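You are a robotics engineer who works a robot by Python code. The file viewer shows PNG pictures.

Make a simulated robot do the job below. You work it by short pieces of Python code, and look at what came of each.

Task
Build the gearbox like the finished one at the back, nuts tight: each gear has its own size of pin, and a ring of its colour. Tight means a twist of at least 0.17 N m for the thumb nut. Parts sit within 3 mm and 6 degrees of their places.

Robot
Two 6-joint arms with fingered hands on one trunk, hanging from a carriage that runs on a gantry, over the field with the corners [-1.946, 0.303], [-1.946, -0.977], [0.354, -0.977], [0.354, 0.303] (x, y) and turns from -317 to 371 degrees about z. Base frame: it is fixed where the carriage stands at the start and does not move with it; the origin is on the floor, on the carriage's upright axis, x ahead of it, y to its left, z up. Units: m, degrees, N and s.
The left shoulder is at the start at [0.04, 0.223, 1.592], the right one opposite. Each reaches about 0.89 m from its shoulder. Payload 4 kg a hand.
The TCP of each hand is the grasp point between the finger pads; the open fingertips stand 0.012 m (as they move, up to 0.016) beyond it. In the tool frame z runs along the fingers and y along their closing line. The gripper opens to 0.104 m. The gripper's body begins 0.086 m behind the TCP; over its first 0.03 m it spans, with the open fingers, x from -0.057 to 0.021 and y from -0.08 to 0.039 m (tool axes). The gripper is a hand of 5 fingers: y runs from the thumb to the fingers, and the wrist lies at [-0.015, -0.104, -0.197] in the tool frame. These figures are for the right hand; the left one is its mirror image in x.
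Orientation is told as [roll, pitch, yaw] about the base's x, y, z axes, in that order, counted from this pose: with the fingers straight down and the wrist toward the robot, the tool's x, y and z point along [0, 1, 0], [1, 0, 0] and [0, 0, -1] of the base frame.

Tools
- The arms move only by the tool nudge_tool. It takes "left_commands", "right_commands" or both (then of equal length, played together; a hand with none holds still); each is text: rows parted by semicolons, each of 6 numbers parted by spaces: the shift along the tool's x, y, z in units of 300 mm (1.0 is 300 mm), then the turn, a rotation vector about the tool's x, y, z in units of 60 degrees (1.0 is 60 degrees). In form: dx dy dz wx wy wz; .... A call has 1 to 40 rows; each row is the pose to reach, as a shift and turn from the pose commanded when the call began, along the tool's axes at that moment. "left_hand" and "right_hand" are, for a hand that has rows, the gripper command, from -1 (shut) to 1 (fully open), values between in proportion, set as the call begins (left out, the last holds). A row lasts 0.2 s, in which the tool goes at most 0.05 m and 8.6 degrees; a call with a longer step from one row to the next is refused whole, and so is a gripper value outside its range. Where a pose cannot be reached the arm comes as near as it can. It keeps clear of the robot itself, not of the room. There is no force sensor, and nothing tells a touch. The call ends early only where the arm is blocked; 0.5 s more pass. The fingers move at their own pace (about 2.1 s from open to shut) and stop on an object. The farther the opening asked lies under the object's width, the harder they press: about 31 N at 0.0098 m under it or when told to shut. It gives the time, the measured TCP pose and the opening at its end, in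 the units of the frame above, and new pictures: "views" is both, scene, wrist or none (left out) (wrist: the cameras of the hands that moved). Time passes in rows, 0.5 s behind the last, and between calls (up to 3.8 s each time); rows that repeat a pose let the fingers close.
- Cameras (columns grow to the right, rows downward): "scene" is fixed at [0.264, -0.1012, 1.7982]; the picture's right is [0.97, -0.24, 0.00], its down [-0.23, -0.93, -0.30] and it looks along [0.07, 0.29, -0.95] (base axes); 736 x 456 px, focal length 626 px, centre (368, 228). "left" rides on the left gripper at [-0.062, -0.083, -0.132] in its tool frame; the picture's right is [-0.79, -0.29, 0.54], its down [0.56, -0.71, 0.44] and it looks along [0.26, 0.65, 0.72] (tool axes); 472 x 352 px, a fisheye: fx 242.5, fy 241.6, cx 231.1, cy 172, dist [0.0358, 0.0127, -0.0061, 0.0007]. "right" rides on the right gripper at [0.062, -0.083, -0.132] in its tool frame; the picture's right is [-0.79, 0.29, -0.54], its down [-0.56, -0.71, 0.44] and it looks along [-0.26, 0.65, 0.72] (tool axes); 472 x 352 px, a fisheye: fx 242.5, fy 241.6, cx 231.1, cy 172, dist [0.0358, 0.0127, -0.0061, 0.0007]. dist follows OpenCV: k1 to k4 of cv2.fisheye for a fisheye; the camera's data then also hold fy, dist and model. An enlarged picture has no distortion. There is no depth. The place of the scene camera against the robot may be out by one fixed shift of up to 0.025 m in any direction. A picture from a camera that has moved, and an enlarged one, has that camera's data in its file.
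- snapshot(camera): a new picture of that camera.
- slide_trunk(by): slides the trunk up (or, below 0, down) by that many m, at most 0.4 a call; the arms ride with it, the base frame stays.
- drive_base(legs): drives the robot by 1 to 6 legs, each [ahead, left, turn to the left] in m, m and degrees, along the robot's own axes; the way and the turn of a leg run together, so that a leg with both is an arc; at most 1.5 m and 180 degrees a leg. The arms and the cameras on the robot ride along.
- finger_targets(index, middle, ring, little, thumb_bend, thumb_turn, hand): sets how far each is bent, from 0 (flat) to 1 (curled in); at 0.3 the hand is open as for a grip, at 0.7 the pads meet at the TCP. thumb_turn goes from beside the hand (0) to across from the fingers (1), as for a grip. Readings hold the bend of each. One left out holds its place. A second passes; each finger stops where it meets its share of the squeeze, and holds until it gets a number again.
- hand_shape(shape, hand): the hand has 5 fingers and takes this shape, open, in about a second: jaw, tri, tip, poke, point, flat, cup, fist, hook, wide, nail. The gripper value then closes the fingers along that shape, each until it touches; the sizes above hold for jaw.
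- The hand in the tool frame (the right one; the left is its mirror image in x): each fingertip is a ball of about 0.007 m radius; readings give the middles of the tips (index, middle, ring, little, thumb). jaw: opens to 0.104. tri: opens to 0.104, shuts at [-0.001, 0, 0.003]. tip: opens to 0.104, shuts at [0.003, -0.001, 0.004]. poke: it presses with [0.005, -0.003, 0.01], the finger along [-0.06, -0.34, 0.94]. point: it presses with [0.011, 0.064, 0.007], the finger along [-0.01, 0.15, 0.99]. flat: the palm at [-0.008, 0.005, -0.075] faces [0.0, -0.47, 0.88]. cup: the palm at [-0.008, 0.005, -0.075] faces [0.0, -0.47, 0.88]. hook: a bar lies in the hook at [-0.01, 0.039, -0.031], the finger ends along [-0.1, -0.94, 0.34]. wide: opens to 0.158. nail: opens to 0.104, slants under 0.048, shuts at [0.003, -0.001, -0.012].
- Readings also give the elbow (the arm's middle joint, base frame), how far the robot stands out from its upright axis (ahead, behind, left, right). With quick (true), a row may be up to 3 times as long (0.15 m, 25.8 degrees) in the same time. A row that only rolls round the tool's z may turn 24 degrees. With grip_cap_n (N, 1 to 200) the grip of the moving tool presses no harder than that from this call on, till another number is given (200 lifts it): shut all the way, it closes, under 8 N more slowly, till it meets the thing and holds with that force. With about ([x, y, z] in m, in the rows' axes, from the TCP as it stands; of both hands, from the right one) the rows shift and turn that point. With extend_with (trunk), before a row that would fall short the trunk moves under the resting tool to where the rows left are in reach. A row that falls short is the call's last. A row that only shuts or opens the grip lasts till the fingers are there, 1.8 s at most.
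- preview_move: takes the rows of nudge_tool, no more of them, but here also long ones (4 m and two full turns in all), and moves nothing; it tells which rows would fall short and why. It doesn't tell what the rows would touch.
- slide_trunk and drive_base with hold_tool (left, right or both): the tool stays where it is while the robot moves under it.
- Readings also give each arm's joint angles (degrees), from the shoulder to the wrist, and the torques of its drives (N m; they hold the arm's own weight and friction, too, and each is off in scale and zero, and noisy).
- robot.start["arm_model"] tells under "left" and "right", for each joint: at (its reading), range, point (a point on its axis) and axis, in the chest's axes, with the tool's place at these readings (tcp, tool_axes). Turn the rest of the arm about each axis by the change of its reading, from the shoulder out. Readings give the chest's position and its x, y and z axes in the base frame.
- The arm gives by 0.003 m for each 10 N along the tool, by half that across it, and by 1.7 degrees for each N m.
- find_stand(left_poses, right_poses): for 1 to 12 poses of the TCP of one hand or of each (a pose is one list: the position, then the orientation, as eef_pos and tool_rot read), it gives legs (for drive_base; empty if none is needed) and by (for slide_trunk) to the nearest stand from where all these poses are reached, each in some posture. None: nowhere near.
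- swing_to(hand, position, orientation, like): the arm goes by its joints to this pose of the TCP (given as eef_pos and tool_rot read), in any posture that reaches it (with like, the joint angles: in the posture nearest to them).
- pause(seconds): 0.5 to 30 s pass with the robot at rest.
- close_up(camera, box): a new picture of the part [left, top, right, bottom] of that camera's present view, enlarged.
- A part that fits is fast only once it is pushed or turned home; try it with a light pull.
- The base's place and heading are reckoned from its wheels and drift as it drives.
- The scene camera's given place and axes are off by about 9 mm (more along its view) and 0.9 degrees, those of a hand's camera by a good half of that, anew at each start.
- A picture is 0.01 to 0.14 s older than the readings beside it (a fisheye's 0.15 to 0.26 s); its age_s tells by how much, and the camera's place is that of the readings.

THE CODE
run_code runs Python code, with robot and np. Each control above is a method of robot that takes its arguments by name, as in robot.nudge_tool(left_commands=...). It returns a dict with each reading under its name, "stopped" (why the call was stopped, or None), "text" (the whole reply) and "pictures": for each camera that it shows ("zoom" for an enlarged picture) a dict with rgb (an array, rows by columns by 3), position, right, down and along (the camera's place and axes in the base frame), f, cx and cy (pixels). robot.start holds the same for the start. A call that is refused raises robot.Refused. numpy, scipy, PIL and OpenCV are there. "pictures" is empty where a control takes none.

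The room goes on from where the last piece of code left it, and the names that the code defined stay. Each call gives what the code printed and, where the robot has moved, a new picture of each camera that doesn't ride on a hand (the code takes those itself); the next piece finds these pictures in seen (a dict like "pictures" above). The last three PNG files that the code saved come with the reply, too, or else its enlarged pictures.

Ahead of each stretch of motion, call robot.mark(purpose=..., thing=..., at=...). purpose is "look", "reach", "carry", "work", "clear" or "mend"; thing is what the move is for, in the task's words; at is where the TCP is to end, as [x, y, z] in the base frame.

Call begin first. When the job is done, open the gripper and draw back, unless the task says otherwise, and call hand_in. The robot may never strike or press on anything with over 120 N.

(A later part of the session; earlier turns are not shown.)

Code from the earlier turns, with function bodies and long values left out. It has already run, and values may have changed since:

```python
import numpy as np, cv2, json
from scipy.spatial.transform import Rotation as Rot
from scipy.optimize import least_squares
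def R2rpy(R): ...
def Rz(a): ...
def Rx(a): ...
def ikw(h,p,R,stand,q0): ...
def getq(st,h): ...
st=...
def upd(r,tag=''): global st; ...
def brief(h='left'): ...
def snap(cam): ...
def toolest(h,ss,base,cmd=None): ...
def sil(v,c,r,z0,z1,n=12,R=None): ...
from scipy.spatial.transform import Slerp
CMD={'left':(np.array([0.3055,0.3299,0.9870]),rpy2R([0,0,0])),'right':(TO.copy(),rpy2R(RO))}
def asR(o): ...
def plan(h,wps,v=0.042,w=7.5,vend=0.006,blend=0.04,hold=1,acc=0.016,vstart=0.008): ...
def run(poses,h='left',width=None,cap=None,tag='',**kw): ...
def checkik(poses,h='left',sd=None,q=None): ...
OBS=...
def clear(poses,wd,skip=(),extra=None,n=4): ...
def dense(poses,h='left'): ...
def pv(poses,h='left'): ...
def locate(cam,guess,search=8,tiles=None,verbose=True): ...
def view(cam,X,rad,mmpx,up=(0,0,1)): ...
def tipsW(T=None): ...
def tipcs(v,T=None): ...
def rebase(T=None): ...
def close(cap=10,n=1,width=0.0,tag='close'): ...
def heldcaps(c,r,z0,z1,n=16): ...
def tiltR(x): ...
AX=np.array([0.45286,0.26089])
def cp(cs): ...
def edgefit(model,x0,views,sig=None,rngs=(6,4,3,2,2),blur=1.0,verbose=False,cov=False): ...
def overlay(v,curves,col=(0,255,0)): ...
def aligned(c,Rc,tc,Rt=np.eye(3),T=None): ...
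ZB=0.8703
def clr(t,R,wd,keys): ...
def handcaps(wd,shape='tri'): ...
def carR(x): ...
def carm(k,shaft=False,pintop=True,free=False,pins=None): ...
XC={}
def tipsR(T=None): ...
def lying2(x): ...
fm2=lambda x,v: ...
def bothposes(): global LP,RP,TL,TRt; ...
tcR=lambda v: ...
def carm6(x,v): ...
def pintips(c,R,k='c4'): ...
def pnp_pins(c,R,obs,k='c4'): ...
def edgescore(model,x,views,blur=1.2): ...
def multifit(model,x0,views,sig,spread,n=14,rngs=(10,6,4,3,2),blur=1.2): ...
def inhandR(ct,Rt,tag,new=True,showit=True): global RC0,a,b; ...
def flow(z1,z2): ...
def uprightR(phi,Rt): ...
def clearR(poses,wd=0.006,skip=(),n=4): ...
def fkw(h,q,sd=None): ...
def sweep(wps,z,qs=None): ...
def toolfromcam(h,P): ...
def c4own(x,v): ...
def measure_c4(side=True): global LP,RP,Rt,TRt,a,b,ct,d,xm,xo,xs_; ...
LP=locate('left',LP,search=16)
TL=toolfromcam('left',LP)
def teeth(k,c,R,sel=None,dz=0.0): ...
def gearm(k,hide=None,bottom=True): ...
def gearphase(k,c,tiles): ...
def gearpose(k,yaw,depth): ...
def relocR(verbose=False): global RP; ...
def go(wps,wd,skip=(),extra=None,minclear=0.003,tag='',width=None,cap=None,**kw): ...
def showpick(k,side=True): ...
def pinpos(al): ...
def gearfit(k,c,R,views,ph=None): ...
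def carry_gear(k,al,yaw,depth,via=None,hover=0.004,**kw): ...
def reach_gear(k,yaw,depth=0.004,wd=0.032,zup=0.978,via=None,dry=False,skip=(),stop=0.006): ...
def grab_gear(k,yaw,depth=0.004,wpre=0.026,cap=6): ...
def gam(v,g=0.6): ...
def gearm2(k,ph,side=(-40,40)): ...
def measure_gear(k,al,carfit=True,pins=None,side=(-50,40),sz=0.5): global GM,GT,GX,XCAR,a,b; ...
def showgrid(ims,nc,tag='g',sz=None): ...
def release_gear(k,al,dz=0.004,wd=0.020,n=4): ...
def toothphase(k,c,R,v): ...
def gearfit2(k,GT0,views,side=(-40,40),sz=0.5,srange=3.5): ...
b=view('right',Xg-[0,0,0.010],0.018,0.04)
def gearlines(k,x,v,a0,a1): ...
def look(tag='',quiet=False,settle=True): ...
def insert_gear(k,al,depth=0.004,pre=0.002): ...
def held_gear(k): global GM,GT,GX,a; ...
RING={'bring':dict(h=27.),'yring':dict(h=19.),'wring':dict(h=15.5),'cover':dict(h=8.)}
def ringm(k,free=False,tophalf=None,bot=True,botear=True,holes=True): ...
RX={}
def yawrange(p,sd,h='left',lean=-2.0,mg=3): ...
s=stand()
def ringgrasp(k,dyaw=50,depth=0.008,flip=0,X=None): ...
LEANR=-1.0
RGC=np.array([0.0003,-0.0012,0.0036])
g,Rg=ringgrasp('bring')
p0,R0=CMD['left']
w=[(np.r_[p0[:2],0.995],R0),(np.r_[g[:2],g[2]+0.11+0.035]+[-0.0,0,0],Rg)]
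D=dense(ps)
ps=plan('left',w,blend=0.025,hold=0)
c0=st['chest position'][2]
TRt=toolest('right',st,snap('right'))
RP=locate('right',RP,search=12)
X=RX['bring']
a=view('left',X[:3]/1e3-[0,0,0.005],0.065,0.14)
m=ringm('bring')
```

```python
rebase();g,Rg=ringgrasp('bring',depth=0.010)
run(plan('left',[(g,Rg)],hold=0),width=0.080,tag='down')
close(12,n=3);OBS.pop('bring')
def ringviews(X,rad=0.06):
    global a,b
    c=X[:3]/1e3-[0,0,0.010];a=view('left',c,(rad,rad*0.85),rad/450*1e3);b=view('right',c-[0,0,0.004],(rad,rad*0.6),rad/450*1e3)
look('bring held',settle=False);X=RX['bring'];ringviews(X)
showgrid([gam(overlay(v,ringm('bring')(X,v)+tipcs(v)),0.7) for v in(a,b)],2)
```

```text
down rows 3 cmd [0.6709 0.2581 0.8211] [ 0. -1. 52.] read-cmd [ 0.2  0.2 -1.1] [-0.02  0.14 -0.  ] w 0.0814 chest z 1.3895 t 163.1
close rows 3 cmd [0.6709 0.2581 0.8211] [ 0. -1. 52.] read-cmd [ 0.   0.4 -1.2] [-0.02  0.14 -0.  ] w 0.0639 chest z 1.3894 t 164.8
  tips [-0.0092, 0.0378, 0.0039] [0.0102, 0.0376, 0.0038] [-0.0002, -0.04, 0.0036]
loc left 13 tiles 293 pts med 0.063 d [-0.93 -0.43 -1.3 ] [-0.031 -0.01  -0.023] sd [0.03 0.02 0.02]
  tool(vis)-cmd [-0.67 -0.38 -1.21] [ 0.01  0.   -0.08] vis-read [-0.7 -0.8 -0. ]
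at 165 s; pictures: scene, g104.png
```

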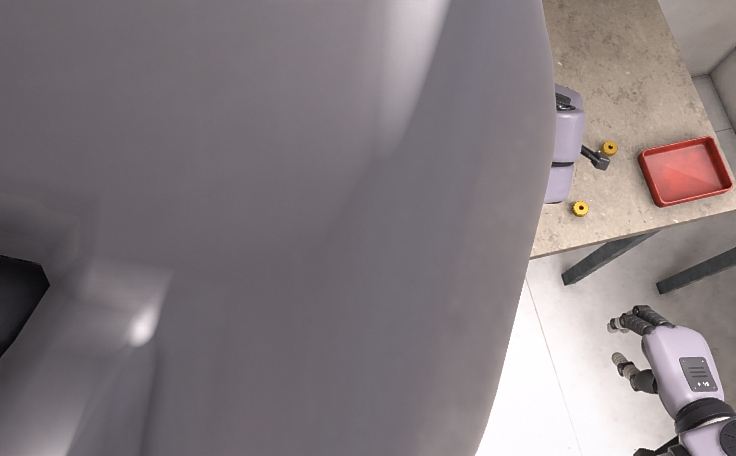

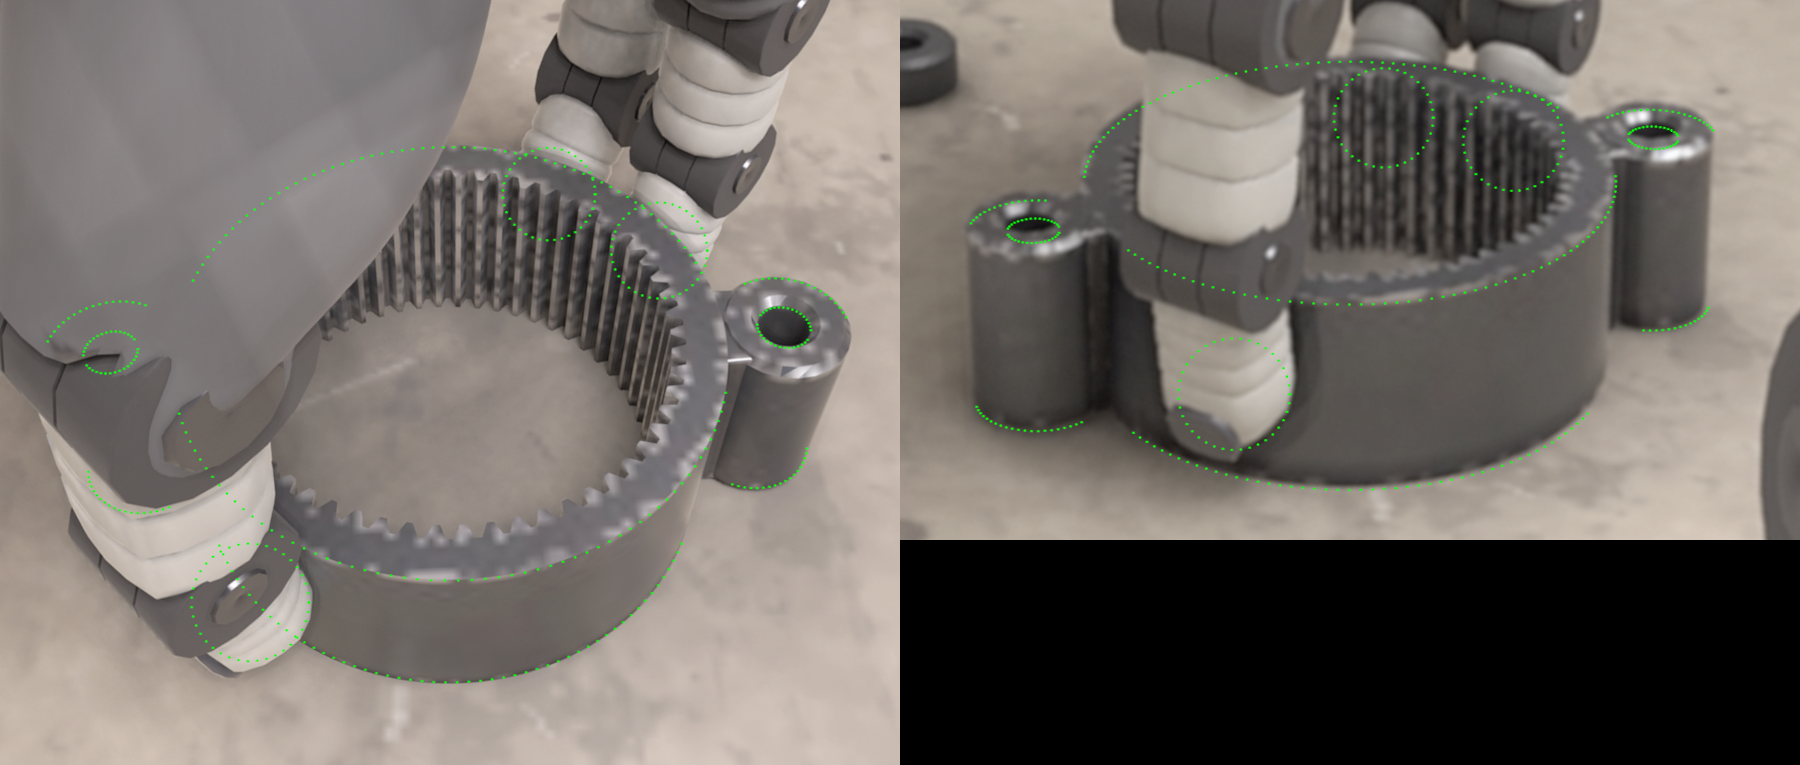

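```python
def hidden(v,P,wd,mg=0.003):
    C,r,nm=handcaps(wd);keep=np.array([n_ not in('cam','wrist') for n_ in nm]);W=TL[0]+C[keep]@TL[1].T;r=r[keep]+mg
    o=v['position'];left=np.linalg.norm(o-LP[0])<0.01
    if left:
        W=np.vstack([W,TL[0]+np.array([[-4,-34,-70],[-4,-28,-85],[-6,-20,-100],[-4,-40,-55]])/1e3@TL[1].T]);r=np.r_[r,0.019,0.022,0.022,0.015]
    D=P-o;L=np.linalg.norm(D,axis=1);D=D/L[:,None];t=(W-o)@D.T
    d=np.sqrt(np.maximum(((W-o)**2).sum(1)[:,None]-t**2,0))
    return ((d<r[:,None])&(t<L[None]+0.001)&(t>0.02)).any(0)
def masked(model,x0,views,wd,mg=0.003):
    M={}
    for v in views:
        M[id(v)]=[]
        for i,(c,p) in enumerate(cp(model(x0,v))):
            idx=np.where(~hidden(v,c,wd,mg))[0]
            for seg in np.split(idx,np.where(np.diff(idx)>1)[0]+1):
                if len(seg)>2: M[id(v)].append((i,seg))
    def m(x,v):
        cs=cp(model(x,v));return [(cs[i][0][seg],cs[i][1]) for i,seg in M[id(v)]]
    return m
RODS0=np.array([[0.40985,0.26079],[0.49586,0.26099]])
def rodm(z0,z1=0.9515):
    def m(x,v):
        cs=[]
        for i in(0,1): cs+=sil(v,np.r_[RODS0[i]+x[:2]/1e3+(2*i-1)*np.array([0,x[2]/1e3]),0],0.003,z0,z1,24)
        return cs
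    return m
def held_ring(k,X):
    global RT
    RT=(TL[1].T@(X[:3]/1e3-TL[0]),TL[1].T@carR(X));print('ring top in tool',(RT[0]*1e3).round(1))
def toX(c,R):
    z=R[:,2];tv=np.degrees([-np.arcsin(z[1]),np.arctan2(z[0],z[2])]);o=least_squares(lambda t:tiltR(t)[:,2]-z,tv).x
    M=tiltR(o).T@R;return np.r_[np.array(c)*1e3,o,np.degrees(np.arctan2(M[1,0],M[0,0]))]
def measure_ring(k,wd=0.064,ztar=0.9533):
    global RXH,RM
    look(k);relocR();X=toX(TL[0]+TL[1]@RT[0],TL[1]@RT[1]);ringviews(X);m=masked(ringm(k),X,[a,b],wd)
    RXH=multifit(m,X,[a,b],[2,2,2,3,3,3],[.4,.4,.4,.7,.7,.7],n=8,rngs=(8,5,3,2));RM=m;held_ring(k,RXH)
    R=carR(RXH);h=RING[k]['h']/1e3;sg=1 if R[0,0]>0 else -1
    for i,s_ in enumerate((-sg,sg)): print('  hole bottom - rod',['L','R'][i],((RXH[:3]/1e3+R@[s_*0.043,0,-h]-np.r_[RODS0[i],ztar])*1e3).round(2))
    zb=RXH[2]/1e3-h;rm=masked(rodm(0.915,0.9515) if zb>0.95 else rodm(max(0.875,min(RXH[2]/1e3+0.004,0.935)),0.9515),np.zeros(3),[a,b],wd)
    showgrid([gam(overlay(v,m(RXH,v)+rm(np.zeros(3),v)),0.7) for v in(a,b)],2)
def carry_ring(k,hover=0.005,flip=0,via=None,zup=None,**kw):
    h=RING[k]['h']/1e3;Rr=Rz(0.13+flip);R=Rr@RT[1].T;t=np.r_[AX,0.9533+hover+h]-R@RT[0];p0,R0=CMD['left'];zc=zup or t[2]+0.016
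    w=[(np.r_[p0[:2]+(t[:2]-p0[:2])*0.1,zc-0.005],Slerp([0,1],Rot.from_matrix([R0,R]))(0.3).as_matrix())]+(via or [])+[(np.r_[t[:2],zc],R),(t,R)]
    P,r=heldcaps([0,0,0],0.035,-h,0,24);E=[heldcaps([s_*0.043,0,0],0.0085,-h,0,8) for s_ in(1,-1)];P=np.vstack([P]+[e[0] for e in E]);r=np.full(len(P),0.002)
    robot.mark(purpose='carry',thing={'bring':'black ring','yring':'yellow ring','wring':'white ring','cover':'cover'}[k],at=list(t-[0,0,0.9533+hover-ZTOP]))
    go(w,0.064,extra=(RT[0]+P@RT[1].T,r),tag='carry '+k,v=0.034,blend=[0.05]*(len(w)-2)+[0.016],hold=0,**kw)
ZTOP=ZB
m=masked(ringm('bring'),X,[a,b],0.064);X=edgefit(m,X,[a,b],sig=[2,2,.3,1,1,2],rngs=(6,4,3,2),verbose=True);held_ring('bring',X)
carry_ring('bring')
measure_ring('bring')
```

```text
fit [669.65 256.9  828.27   0.12  -0.04   1.91] sd [0.01 0.02 0.02 0.03 0.03 0.04] rms 0.81 used [0.95, 0.88]
ring top in tool [-0.1 -0.9 -8.4]
ik: err 0.0001 margin 23.9 maxstep 11.0 min|j6| 51 end [ -3.   5. 118. -24. -88.  45.]
clear: rodL 5.8(held), rodR 5.8(held), cover 45.3(held), n1 48.8(held)
carry bring rows 13 cmd [0.4534 0.2617 0.9769] [-0.  -0.9 50.1] read-cmd [-0.1 -1.4  0.5] [0.04 0.02 0.15] w 0.064 chest z 1.3894 t 167.9
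loc left 12 tiles 769 pts med 0.081 d [-0.81 -1.13 -0.91] [-0.054 -0.043  0.028] sd [0.02 0.02 0.02]
  tool(vis)-cmd [-0.33 -2.11 -0.61] [-0.01  0.01  0.13] vis-read [-0.3 -0.7 -1.3]
  side cam moved [-0.4 -0.3 -0.3]
multifit score 13.39 [452.78 258.52 983.08   0.48  -0.11   0.32]
ring top in tool [-0.4 -0.9 -6.8]
  hole bottom - rod L [-0.01 -2.28  2.69]
  hole bottom - rod R [-0.02 -2.    2.87]
at 168 s; pictures: scene, g105.png
```

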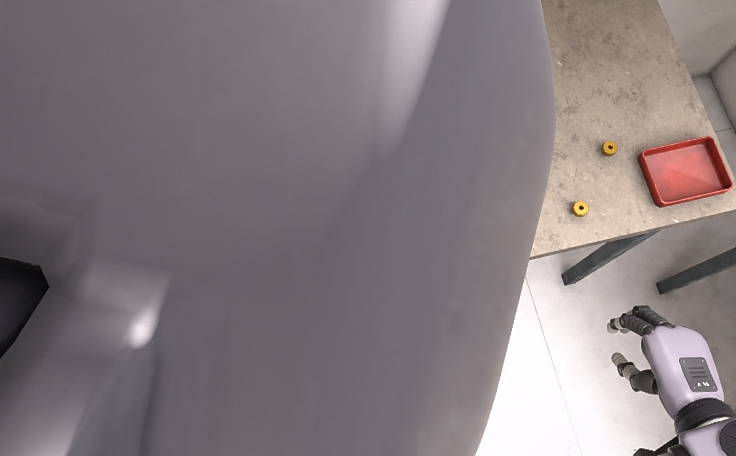

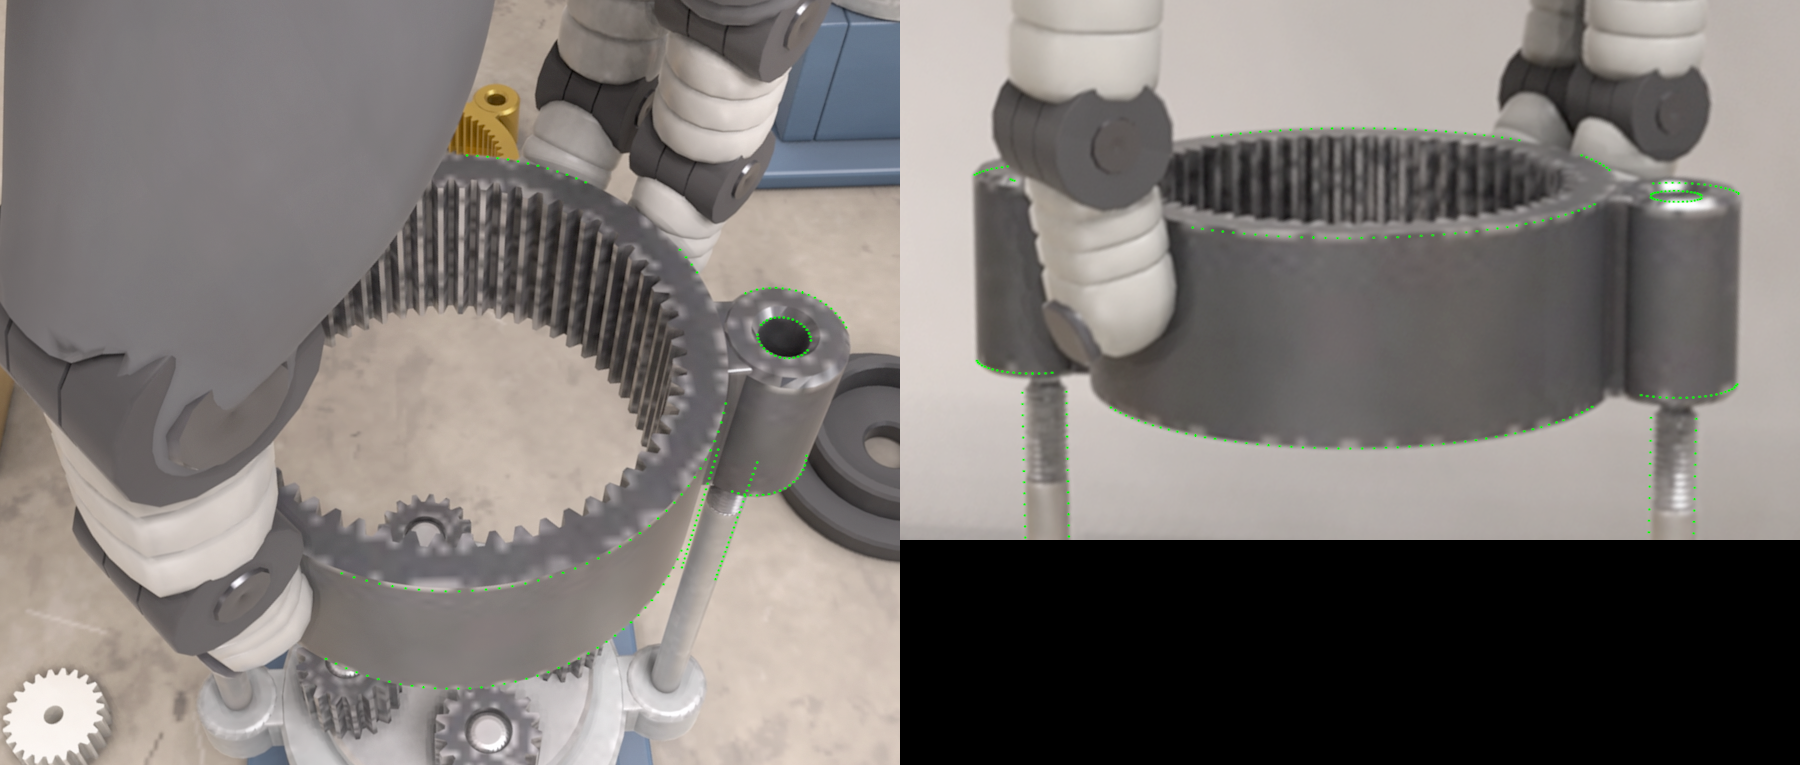

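```python
rm=masked(rodm(0.885,0.938),np.zeros(3),[a,b],0.064)
b2=view('right',np.r_[AX,0.915],(0.055,0.035),0.12)
def rodm2(x,v):
    if v is a: return sil(v,np.r_[RODS0[1]+x[:2]/1e3,0],0.003,0.885,0.935,30)
    return [c for i in(0,1) for c in sil(v,np.r_[RODS0[i]+x[:2]/1e3,0],0.003,0.90,0.938,30)]
dr=edgefit(rodm2,[0,0],[a,b2],sig=[1,0.5],rngs=(4,3,2),verbose=True)
def start_ring(k,depth=0.004,pre=0.0015,dxy=(0,0)):
    rebase();h=RING[k]['h']/1e3;R=carR(RXH);bot=RXH[:3]/1e3-R[:,2]*h;Rt=Rz(0.13+(0 if R[0,0]>0 else 180))
    t1,R1=aligned(bot,R,np.r_[np.array(AX)+dxy,0.9533+pre],Rt);t2=t1-[0,0,pre+depth]
    ps=[(t1+[0,0,0.0005],R1),(t1,R1)]+[(t1+(t2-t1)*u,R1) for u in np.linspace(0,1,max(2,int(np.ceil((pre+depth)/0.003))+1))[1:]]
    run(ps,tag='start '+k)
start_ring('bring',depth=0.005,dxy=np.clip(dr,-0.4,0.4)/1e3*[1,0.5]-[0,0.0002])
measure_ring('bring')
```

```text
fit [ 0.27 -0.36] sd [0.01 0.03] rms 0.46 used [1.0, 0.9]
start bring rows 5 cmd [0.4534 0.2615 0.9685] [-0.3 -0.4 50.1] read-cmd [0.9 1.6 0.5] [-0.07  0.13 -0.29] w 0.0639 chest z 1.3894 t 169.7
loc left 12 tiles 797 pts med 0.080 d [-0.74  0.41 -0.65] [-0.014 -0.079 -0.012] sd [0.02 0.02 0.02]
  tool(vis)-cmd [-0.05  1.01 -0.88] [-0.03 -0.02 -0.29] vis-read [-0.6 -0.4 -1.1]
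  side cam moved [ 0.  -0.1  0. ]
multifit score 13.58 [453.1  261.41 974.45  -0.5   -0.18   0.13]
ring top in tool [-0.5 -1.  -6.8]
  hole bottom - rod L [ 0.33  0.29 -5.98]
  hole bottom - rod R [ 0.32  0.28 -5.72]
at 170 s; pictures: scene, g106.png
```

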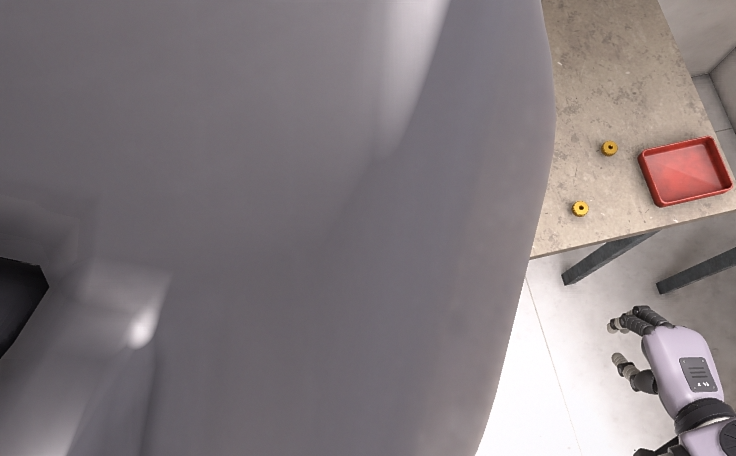

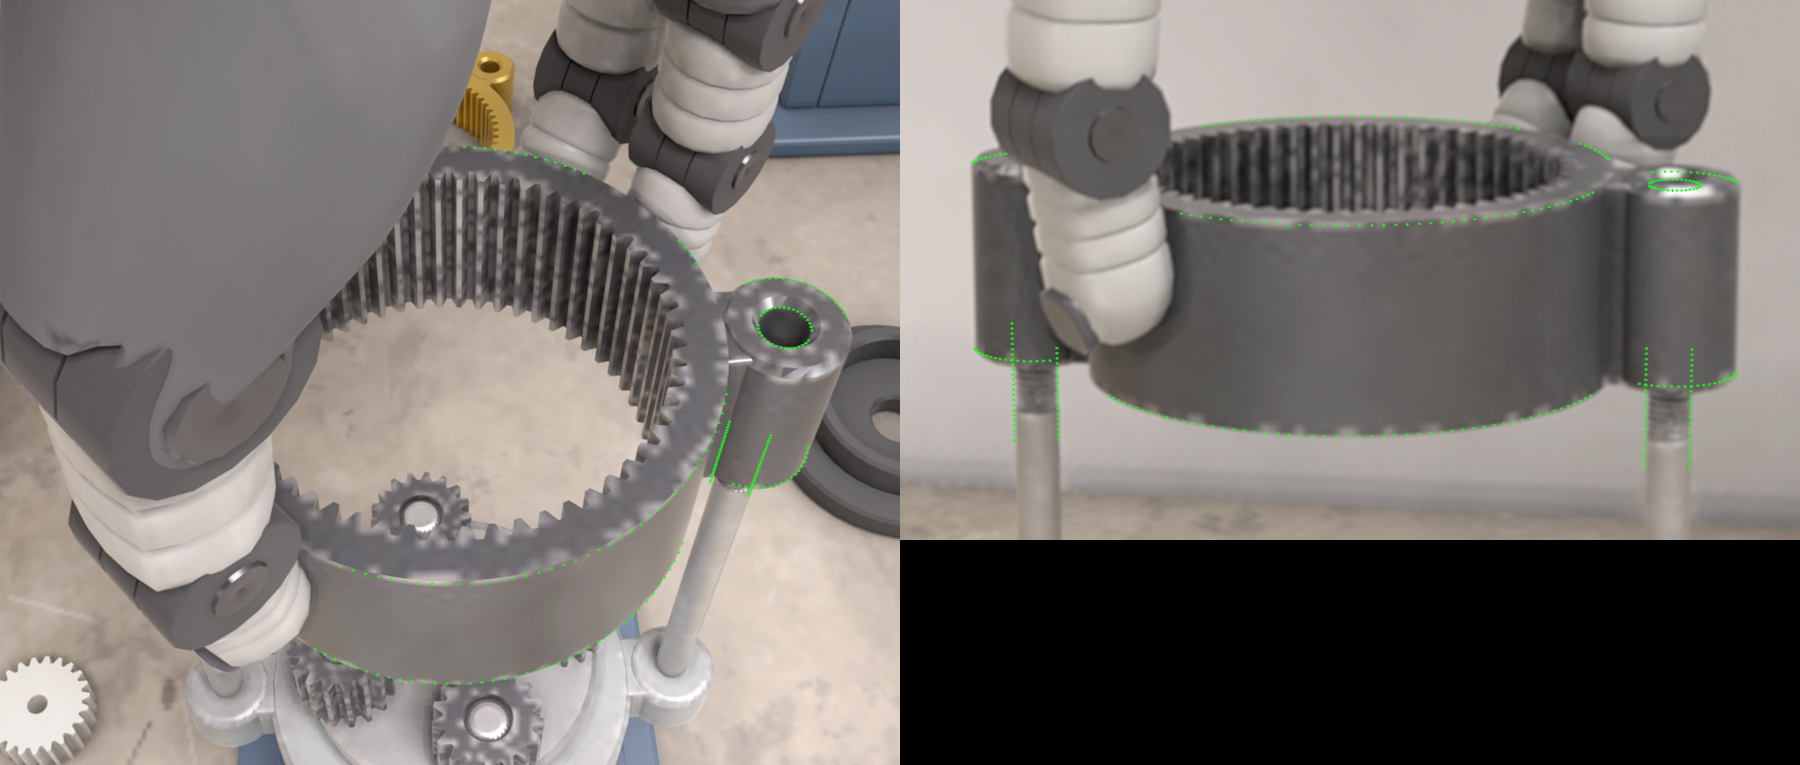

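```python
def lower_ring(k,zbot,v=0.014,dxy=None,tag='lower'):
    rebase();h=RING[k]['h']/1e3;R=carR(RXH);bot=RXH[:3]/1e3-R[:,2]*h;Rt=Rz(0.13+(0 if R[0,0]>0 else 180))
    t1,R1=aligned(bot,R,np.r_[AXT,zbot],Rt)
    run(plan('left',[(t1,R1)],v=v,vstart=0.005,vend=0.003,acc=0.004,hold=0),tag=tag+' '+k)
AXT=np.array([0.4531,0.2608])
lower_ring('bring',0.8925)
measure_ring('bring',ztar=ZB)
```

```text
lower bring rows 7 cmd [0.4534 0.262  0.9127] [ 0.2 -0.7 49.8] read-cmd [ 1.  -0.1  1.2] [-0.04 -0.06 -0.  ] w 0.064 chest z 1.3894 t 172.3
loc left 12 tiles 722 pts med 0.089 d [-0.77  0.23 -0.36] [-0.013 -0.045  0.023] sd [0.02 0.02 0.02]
  tool(vis)-cmd [-0.22  0.41  0.36] [-0.03 -0.2   0.  ] vis-read [-1.2  0.5 -1. ]
  side cam moved [-0.  -0.1  0. ]
multifit score 12.22 [453.01 261.05 919.44   0.46  -0.09   0.09]
ring top in tool [-0.7 -1.  -6.4]
  hole bottom - rod L [ 0.2   0.41 22.07]
  hole bottom - rod R [ 0.19  0.34 22.2 ]
at 173 s; pictures: scene, g107.png
```

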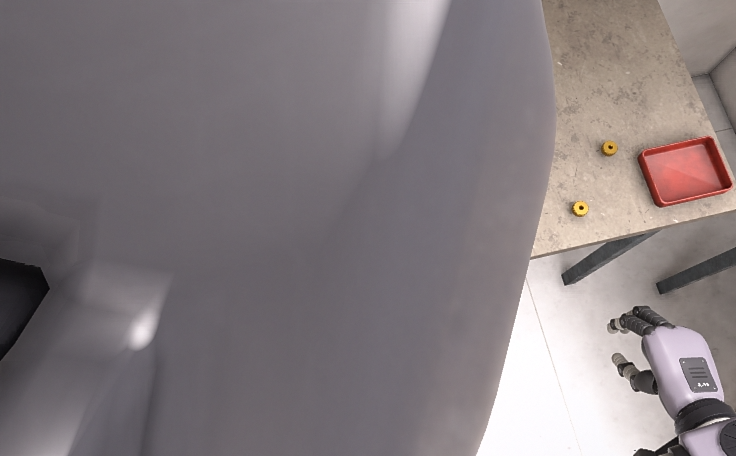

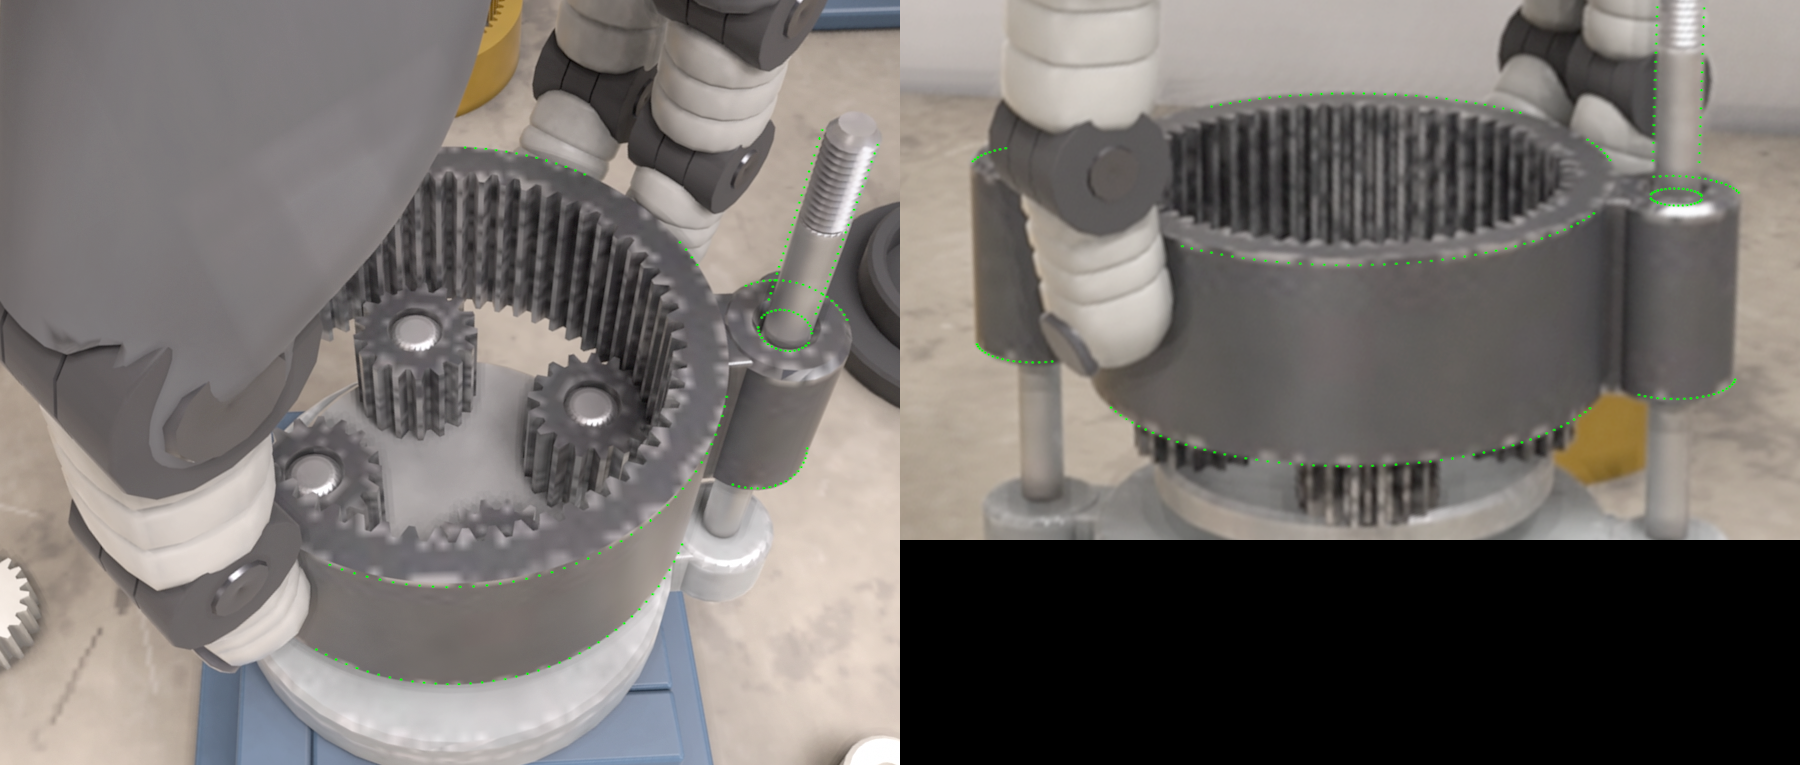

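```python
lower_ring('bring',ZB-0.0005,v=0.010)
robot.mark(purpose='clear',thing='black ring',at=list(CMD['left'][0]))
run([CMD['left']]*2,width=0.080,tag='release')
measure_ring('bring',wd=0.08,ztar=ZB)
```

```text
lower bring rows 4 cmd [0.4532 0.2621 0.8904] [-0.2 -0.4 49.8] read-cmd [1.4 0.5 1.3] [ 0.02  0.17 -0.15] w 0.0639 chest z 1.3895 t 173.9
release rows 2 cmd [0.4532 0.2621 0.8904] [-0.2 -0.4 49.8] read-cmd [1.5 0.8 1.3] [ 0.11 -0.04 -0.05] w 0.0832 chest z 1.3894 t 175.9
loc left 12 tiles 679 pts med 0.085 d [0.05 0.11 0.08] [-0.001  0.049  0.026] sd [0.01 0.01 0.02]
  tool(vis)-cmd [0.95 0.84 0.96] [ 0.03  0.02 -0.05] vis-read [-0.5  0.1 -0.4]
  side cam moved [ 0.2  0.5 -0. ]
multifit score 12.56 [453.62 261.16 897.74   0.38   0.05   0.05]
ring top in tool [-0.7 -1.7 -6.4]
  hole bottom - rod L [0.75 0.51 0.48]
  hole bottom - rod R [0.74 0.39 0.4 ]
at 176 s; pictures: scene, g108.png
```

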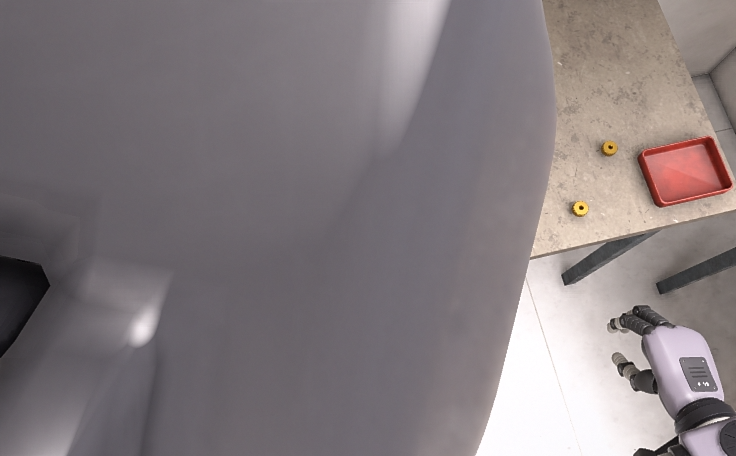

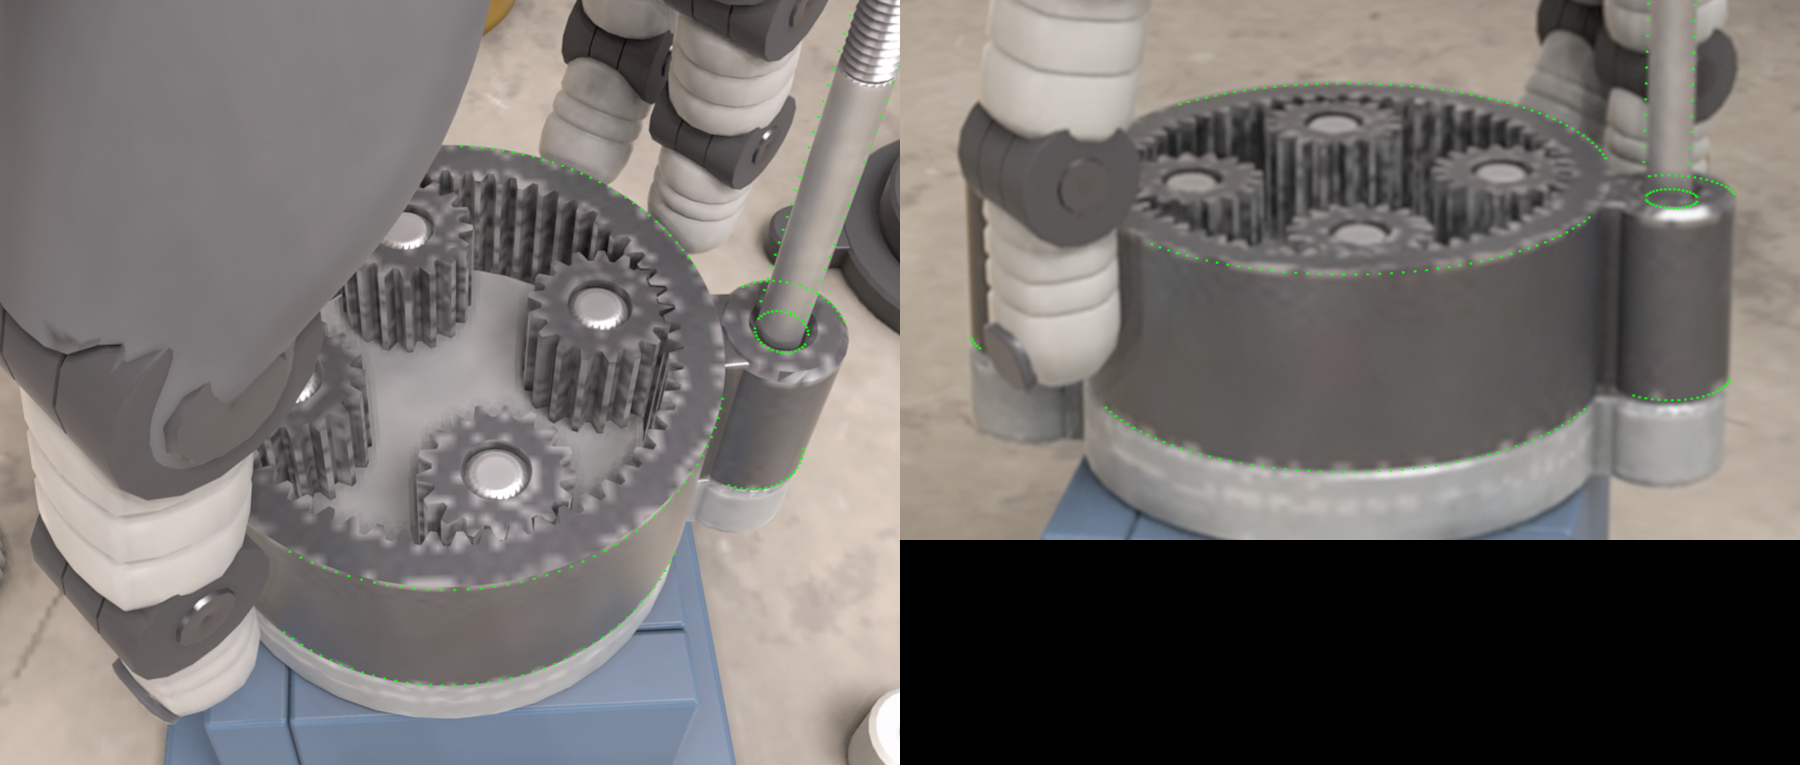

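```python
for k in('carrier','bearing','gb105','gb285','gb195','gb15'): OBS.pop(k,None)
ZTOP=0.8976
def setstack(z):
    OBS['stack']=(AXT[0],AXT[1],0.035,z);OBS['earL']=(0.41,0.2608,0.0087,z);OBS['earR']=(0.496,0.261,0.0087,z)
setstack(ZTOP)
CGC=np.array([0.0003,-0.0015,0.0037])
def cargrasp(c,yaw,depth=0.0043,lean=-1.0):
    R=asR(yaw)@Rx(lean);return np.array(c)-[0,0,depth]-R@CGC,R
for yaw in range(-130,131,10):
    t,R=cargrasp(np.r_[AXT,0.9036+0.007],yaw);print(yaw,[round(min(clr(t+[0,0,dz],R,w_,['rodL','rodR']) for dz in np.linspace(0,0.06,13))*1e3,1) for w_ in(0.046,0.058)],end=' | ')
print()
for yaw in(-20,-30,-40,-50,-60):
    g,Rg=cargrasp(XC['c3m'][:3]/1e3,yaw);p0,R0=CMD['left']
    w=[(np.r_[p0[:2],0.985],R0),(np.r_[g[:2],0.93],Rg),(g+[0,0,0.008],Rg)]
    ps=plan('left',w,blend=[0.02,0.04],w=8.3,hold=0);checkik(ps);clear(dense(ps),0.066,skip=('c3m','stack'));print(yaw,len(ps),pv(ps))
```

```text
-130 [np.float64(10.1), np.float64(10.4)] | -120 [np.float64(11.1), np.float64(11.1)] | -110 [np.float64(5.0), np.float64(5.0)] | -100 [np.float64(-1.2), np.float64(-1.2)] | -90 [np.float64(-5.3), np.float64(-5.3)] | -80 [np.float64(-4.9), np.float64(-4.9)] | -70 [np.float64(-3.9), np.float64(-3.9)] | -60 [np.float64(-2.5), np.float64(-2.5)] | -50 [np.float64(-7.2), np.float64(-7.2)] | -40 [np.float64(-9.8), np.float64(-9.8)] | -30 [np.float64(-2.5), np.float64(-2.5)] | -20 [np.float64(-6.6), np.float64(-5.5)] | -10 [np.float64(-9.9), np.float64(-8.9)] | 0 [np.float64(-5.9), np.float64(-7.8)] | 10 [np.float64(-3.2), np.float64(-6.1)] | 20 [np.float64(-4.4), np.float64(-6.0)] | 30 [np.float64(-0.9), np.float64(-1.5)] | 40 [np.float64(4.0), np.float64(4.0)] | 50 [np.float64(9.6), np.float64(10.0)] | 60 [np.float64(11.1), np.float64(11.1)] | 70 [np.float64(5.0), np.float64(5.0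)] | 80 [np.float64(-1.3), np.float64(-1.3)] | 90 [np.float64(-5.3), np.float64(-5.3)] | 100 [np.float64(-4.9), np.float64(-4.9)] | 110 [np.float64(-4.0), np.float64(-4.0)] | 120 [np.float64(-2.2), np.float64(-2.2)] | 130 [np.float64(-6.9), np.float64(-6.9)] | 
ik: err 0.0000 margin 11.5 maxstep 8.0 min|j6| 56 end [-24.   1. 115.  16. -56. -26.]
clear: rodR 9.5(index), earR 10.7(index), rodL 11.2(little), earL 18.3(thumb)
-20 16 every row is in reach
ik: err 0.0000 margin 11.2 maxstep 7.5 min|j6| 60 end [-23.   5. 115.  25. -60. -35.]
clear: rodR 9.5(index), earR 10.7(index), rodL 11.3(little), earL 18.3(thumb)
-30 17 every row is in reach
ik: err 0.0000 margin 11.3 maxstep 7.2 min|j6| 64 end [-21.   8. 115.  33. -64. -43.]
clear: rodR 9.5(index), earR 10.7(index), rodL 11.2(little), earL 18.2(thumb)
-40 19 every row is in reach
ik: err 0.0000 margin 11.7 maxstep 7.3 min|j6| 69 end [-19.  11. 113.  39. -69. -51.]
clear: rodR 9.5(index), earR 10.7(index), rodL 11.2(little), earL 18.3(thumb)
-50 20 every row is in reach
ik: err 0.0000 margin 12.1 maxstep 7.6 min|j6| 72 end [-16.  13. 112.  45. -74. -60.]
clear: rodR 9.5(index), earR 10.7(index), rodL 11.2(little), earL 18.3(thumb)
-60 21 every row is in reach
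at 176 s; pictures: scene
```

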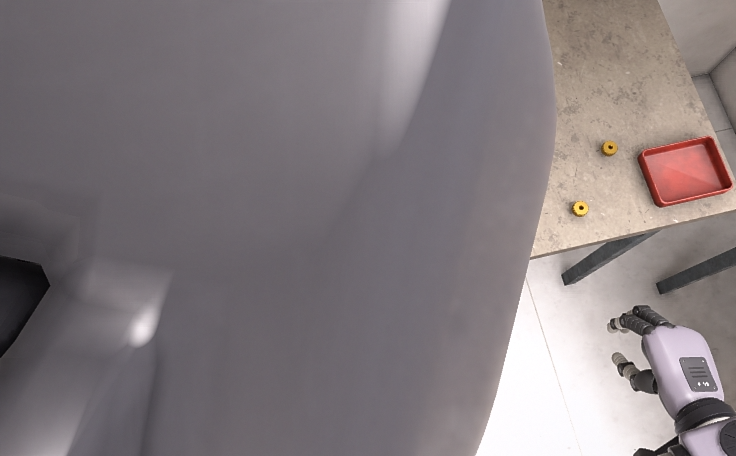

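```python
g,Rg=cargrasp(XC['c3m'][:3]/1e3,-26);p0,R0=CMD['left']
w=[(np.r_[p0[:2],0.985],R0),(np.r_[g[:2],0.93],Rg),(g+[0,0,0.008],Rg)]
robot.mark(purpose='reach',thing='carrier with medium pins',at=list(g))
go(w,0.072,skip=('c3m','stack'),width=0.072,blend=[0.02,0.04],w=8.3,hold=0,tag='reach c3m')
look('c3m pre');relocR()
def carviews(X,rad=0.048):
    global a,b
    c=X[:3]/1e3;a=view('left',c,(rad,rad*0.9),rad/450*1e3)
    try: b=view('right',c-[0,0,0.002],(rad,rad*0.7),rad/450*1e3)
    except Exception: b=None
    return [v for v in(a,b) if v is not None]
X=XC['c3m'][:6].copy();vs=carviews(X);m=masked(carm('c3m'),X,vs,0.072)
X=edgefit(m,X,vs,sig=[2,2,1,.2,.2,3],rngs=(6,4,3,2),verbose=True);XP=X
showgrid([gam(overlay(v,m(X,v)+tipcs(v)),0.8) for v in vs],2)
```

```text
ik: err 0.0000 margin 11.2 maxstep 7.5 min|j6| 58 end [-23.   3. 115.  21. -58. -31.]
clear: rodR 9.5(index), rodL 11.2(little), earR 11.7(index), earL 19.3(thumb)
reach c3m rows 17 cmd [0.3717 0.1243 0.8276] [ -0.  -1. -26.] read-cmd [1.6 0.7 1.9] [-0.05  0.13  0.1 ] w 0.0729 chest z 1.3895 t 180.2
loc left 7 tiles 60 pts med 0.067 d [ 0.78 -0.23 -0.37] [-0.029  0.097  0.041] sd [0.22 0.21 0.07]
  tool(vis)-cmd [1.33 0.29 0.23] [-0.01  0.13  0.24] vis-read [ 0.2 -0.4 -1.4]
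  side cam moved [-0.1  0.   0. ]
fit [370.47 125.17 820.28  -0.03   0.34  68.57] sd [0.01 0.01 0.01 0.05 0.05 0.04] rms 0.56 used [0.9, 0.98]
at 181 s; pictures: scene, g109.png
```

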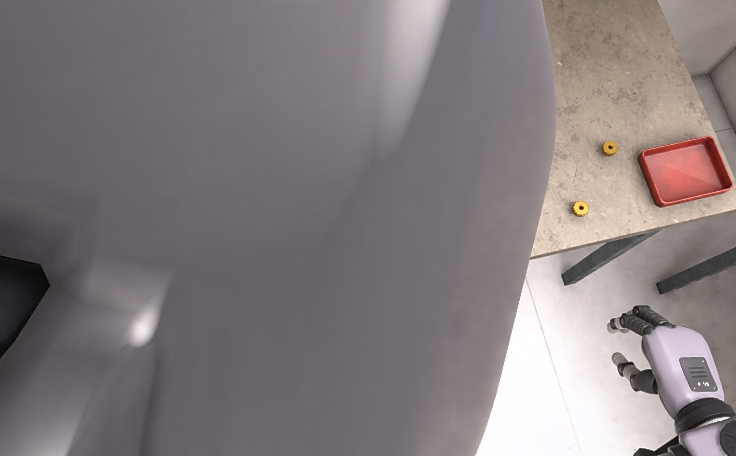

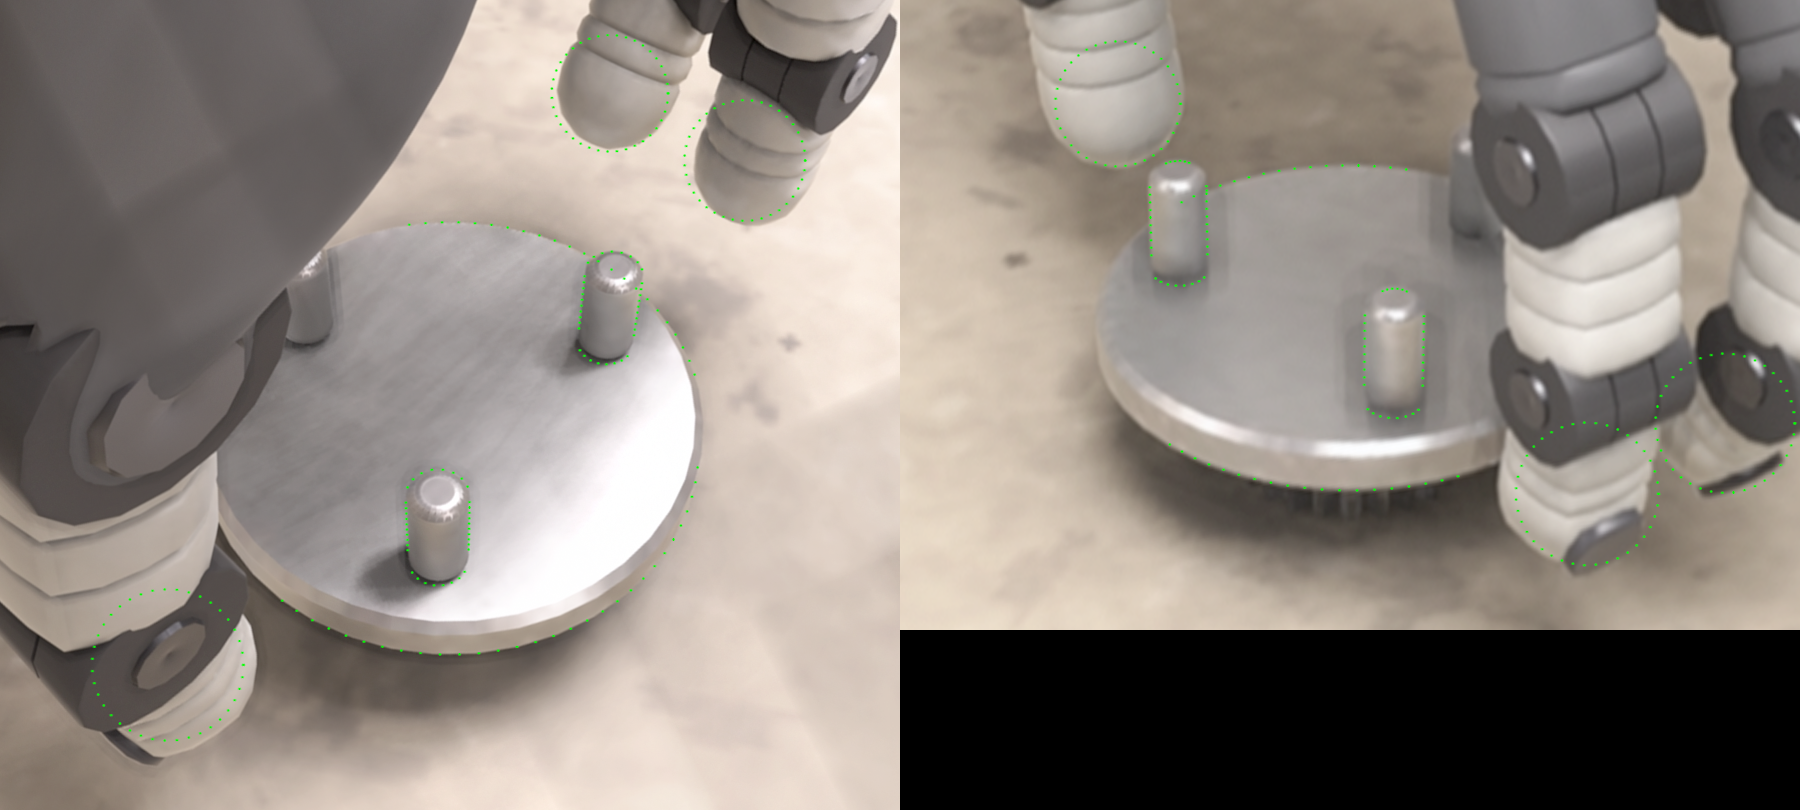

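```python
rebase();g,Rg=cargrasp(XP[:3]/1e3,-26)
run(plan('left',[(g,Rg)],hold=0,vend=0.003,v=0.006),width=0.057,tag='down')
look('c3m at');print((tipsW()[[0,1,4]]*1e3-XP[:3]).round(1))
vs=carviews(XP);showgrid([gam(overlay(v,carm('c3m')(XP,v)+tipcs(v)),0.8) for v in vs],2)
```

```text
down rows 2 cmd [0.3716 0.1243 0.8197] [ -0.  -1. -26.] read-cmd [-0.1 -0.6  0.9] [0.09 0.18 0.2 ] w 0.0588 chest z 1.3895 t 181.6
loc left 7 tiles 57 pts med 0.082 d [-0.19 -0.82 -0.42] [-0.001  0.147  0.063] sd [0.15 0.17 0.06]
  tool(vis)-cmd [-0.04 -0.58 -0.21] [0.02 0.21 0.24] vis-read [ 0.2 -0.1 -1.2]
[[ 29.8 -24.7  -4.2]
 [ 38.3  -8.7  -3.6]
 [-31.6  14.   -5. ]]
at 182 s; pictures: scene, g110.png
```

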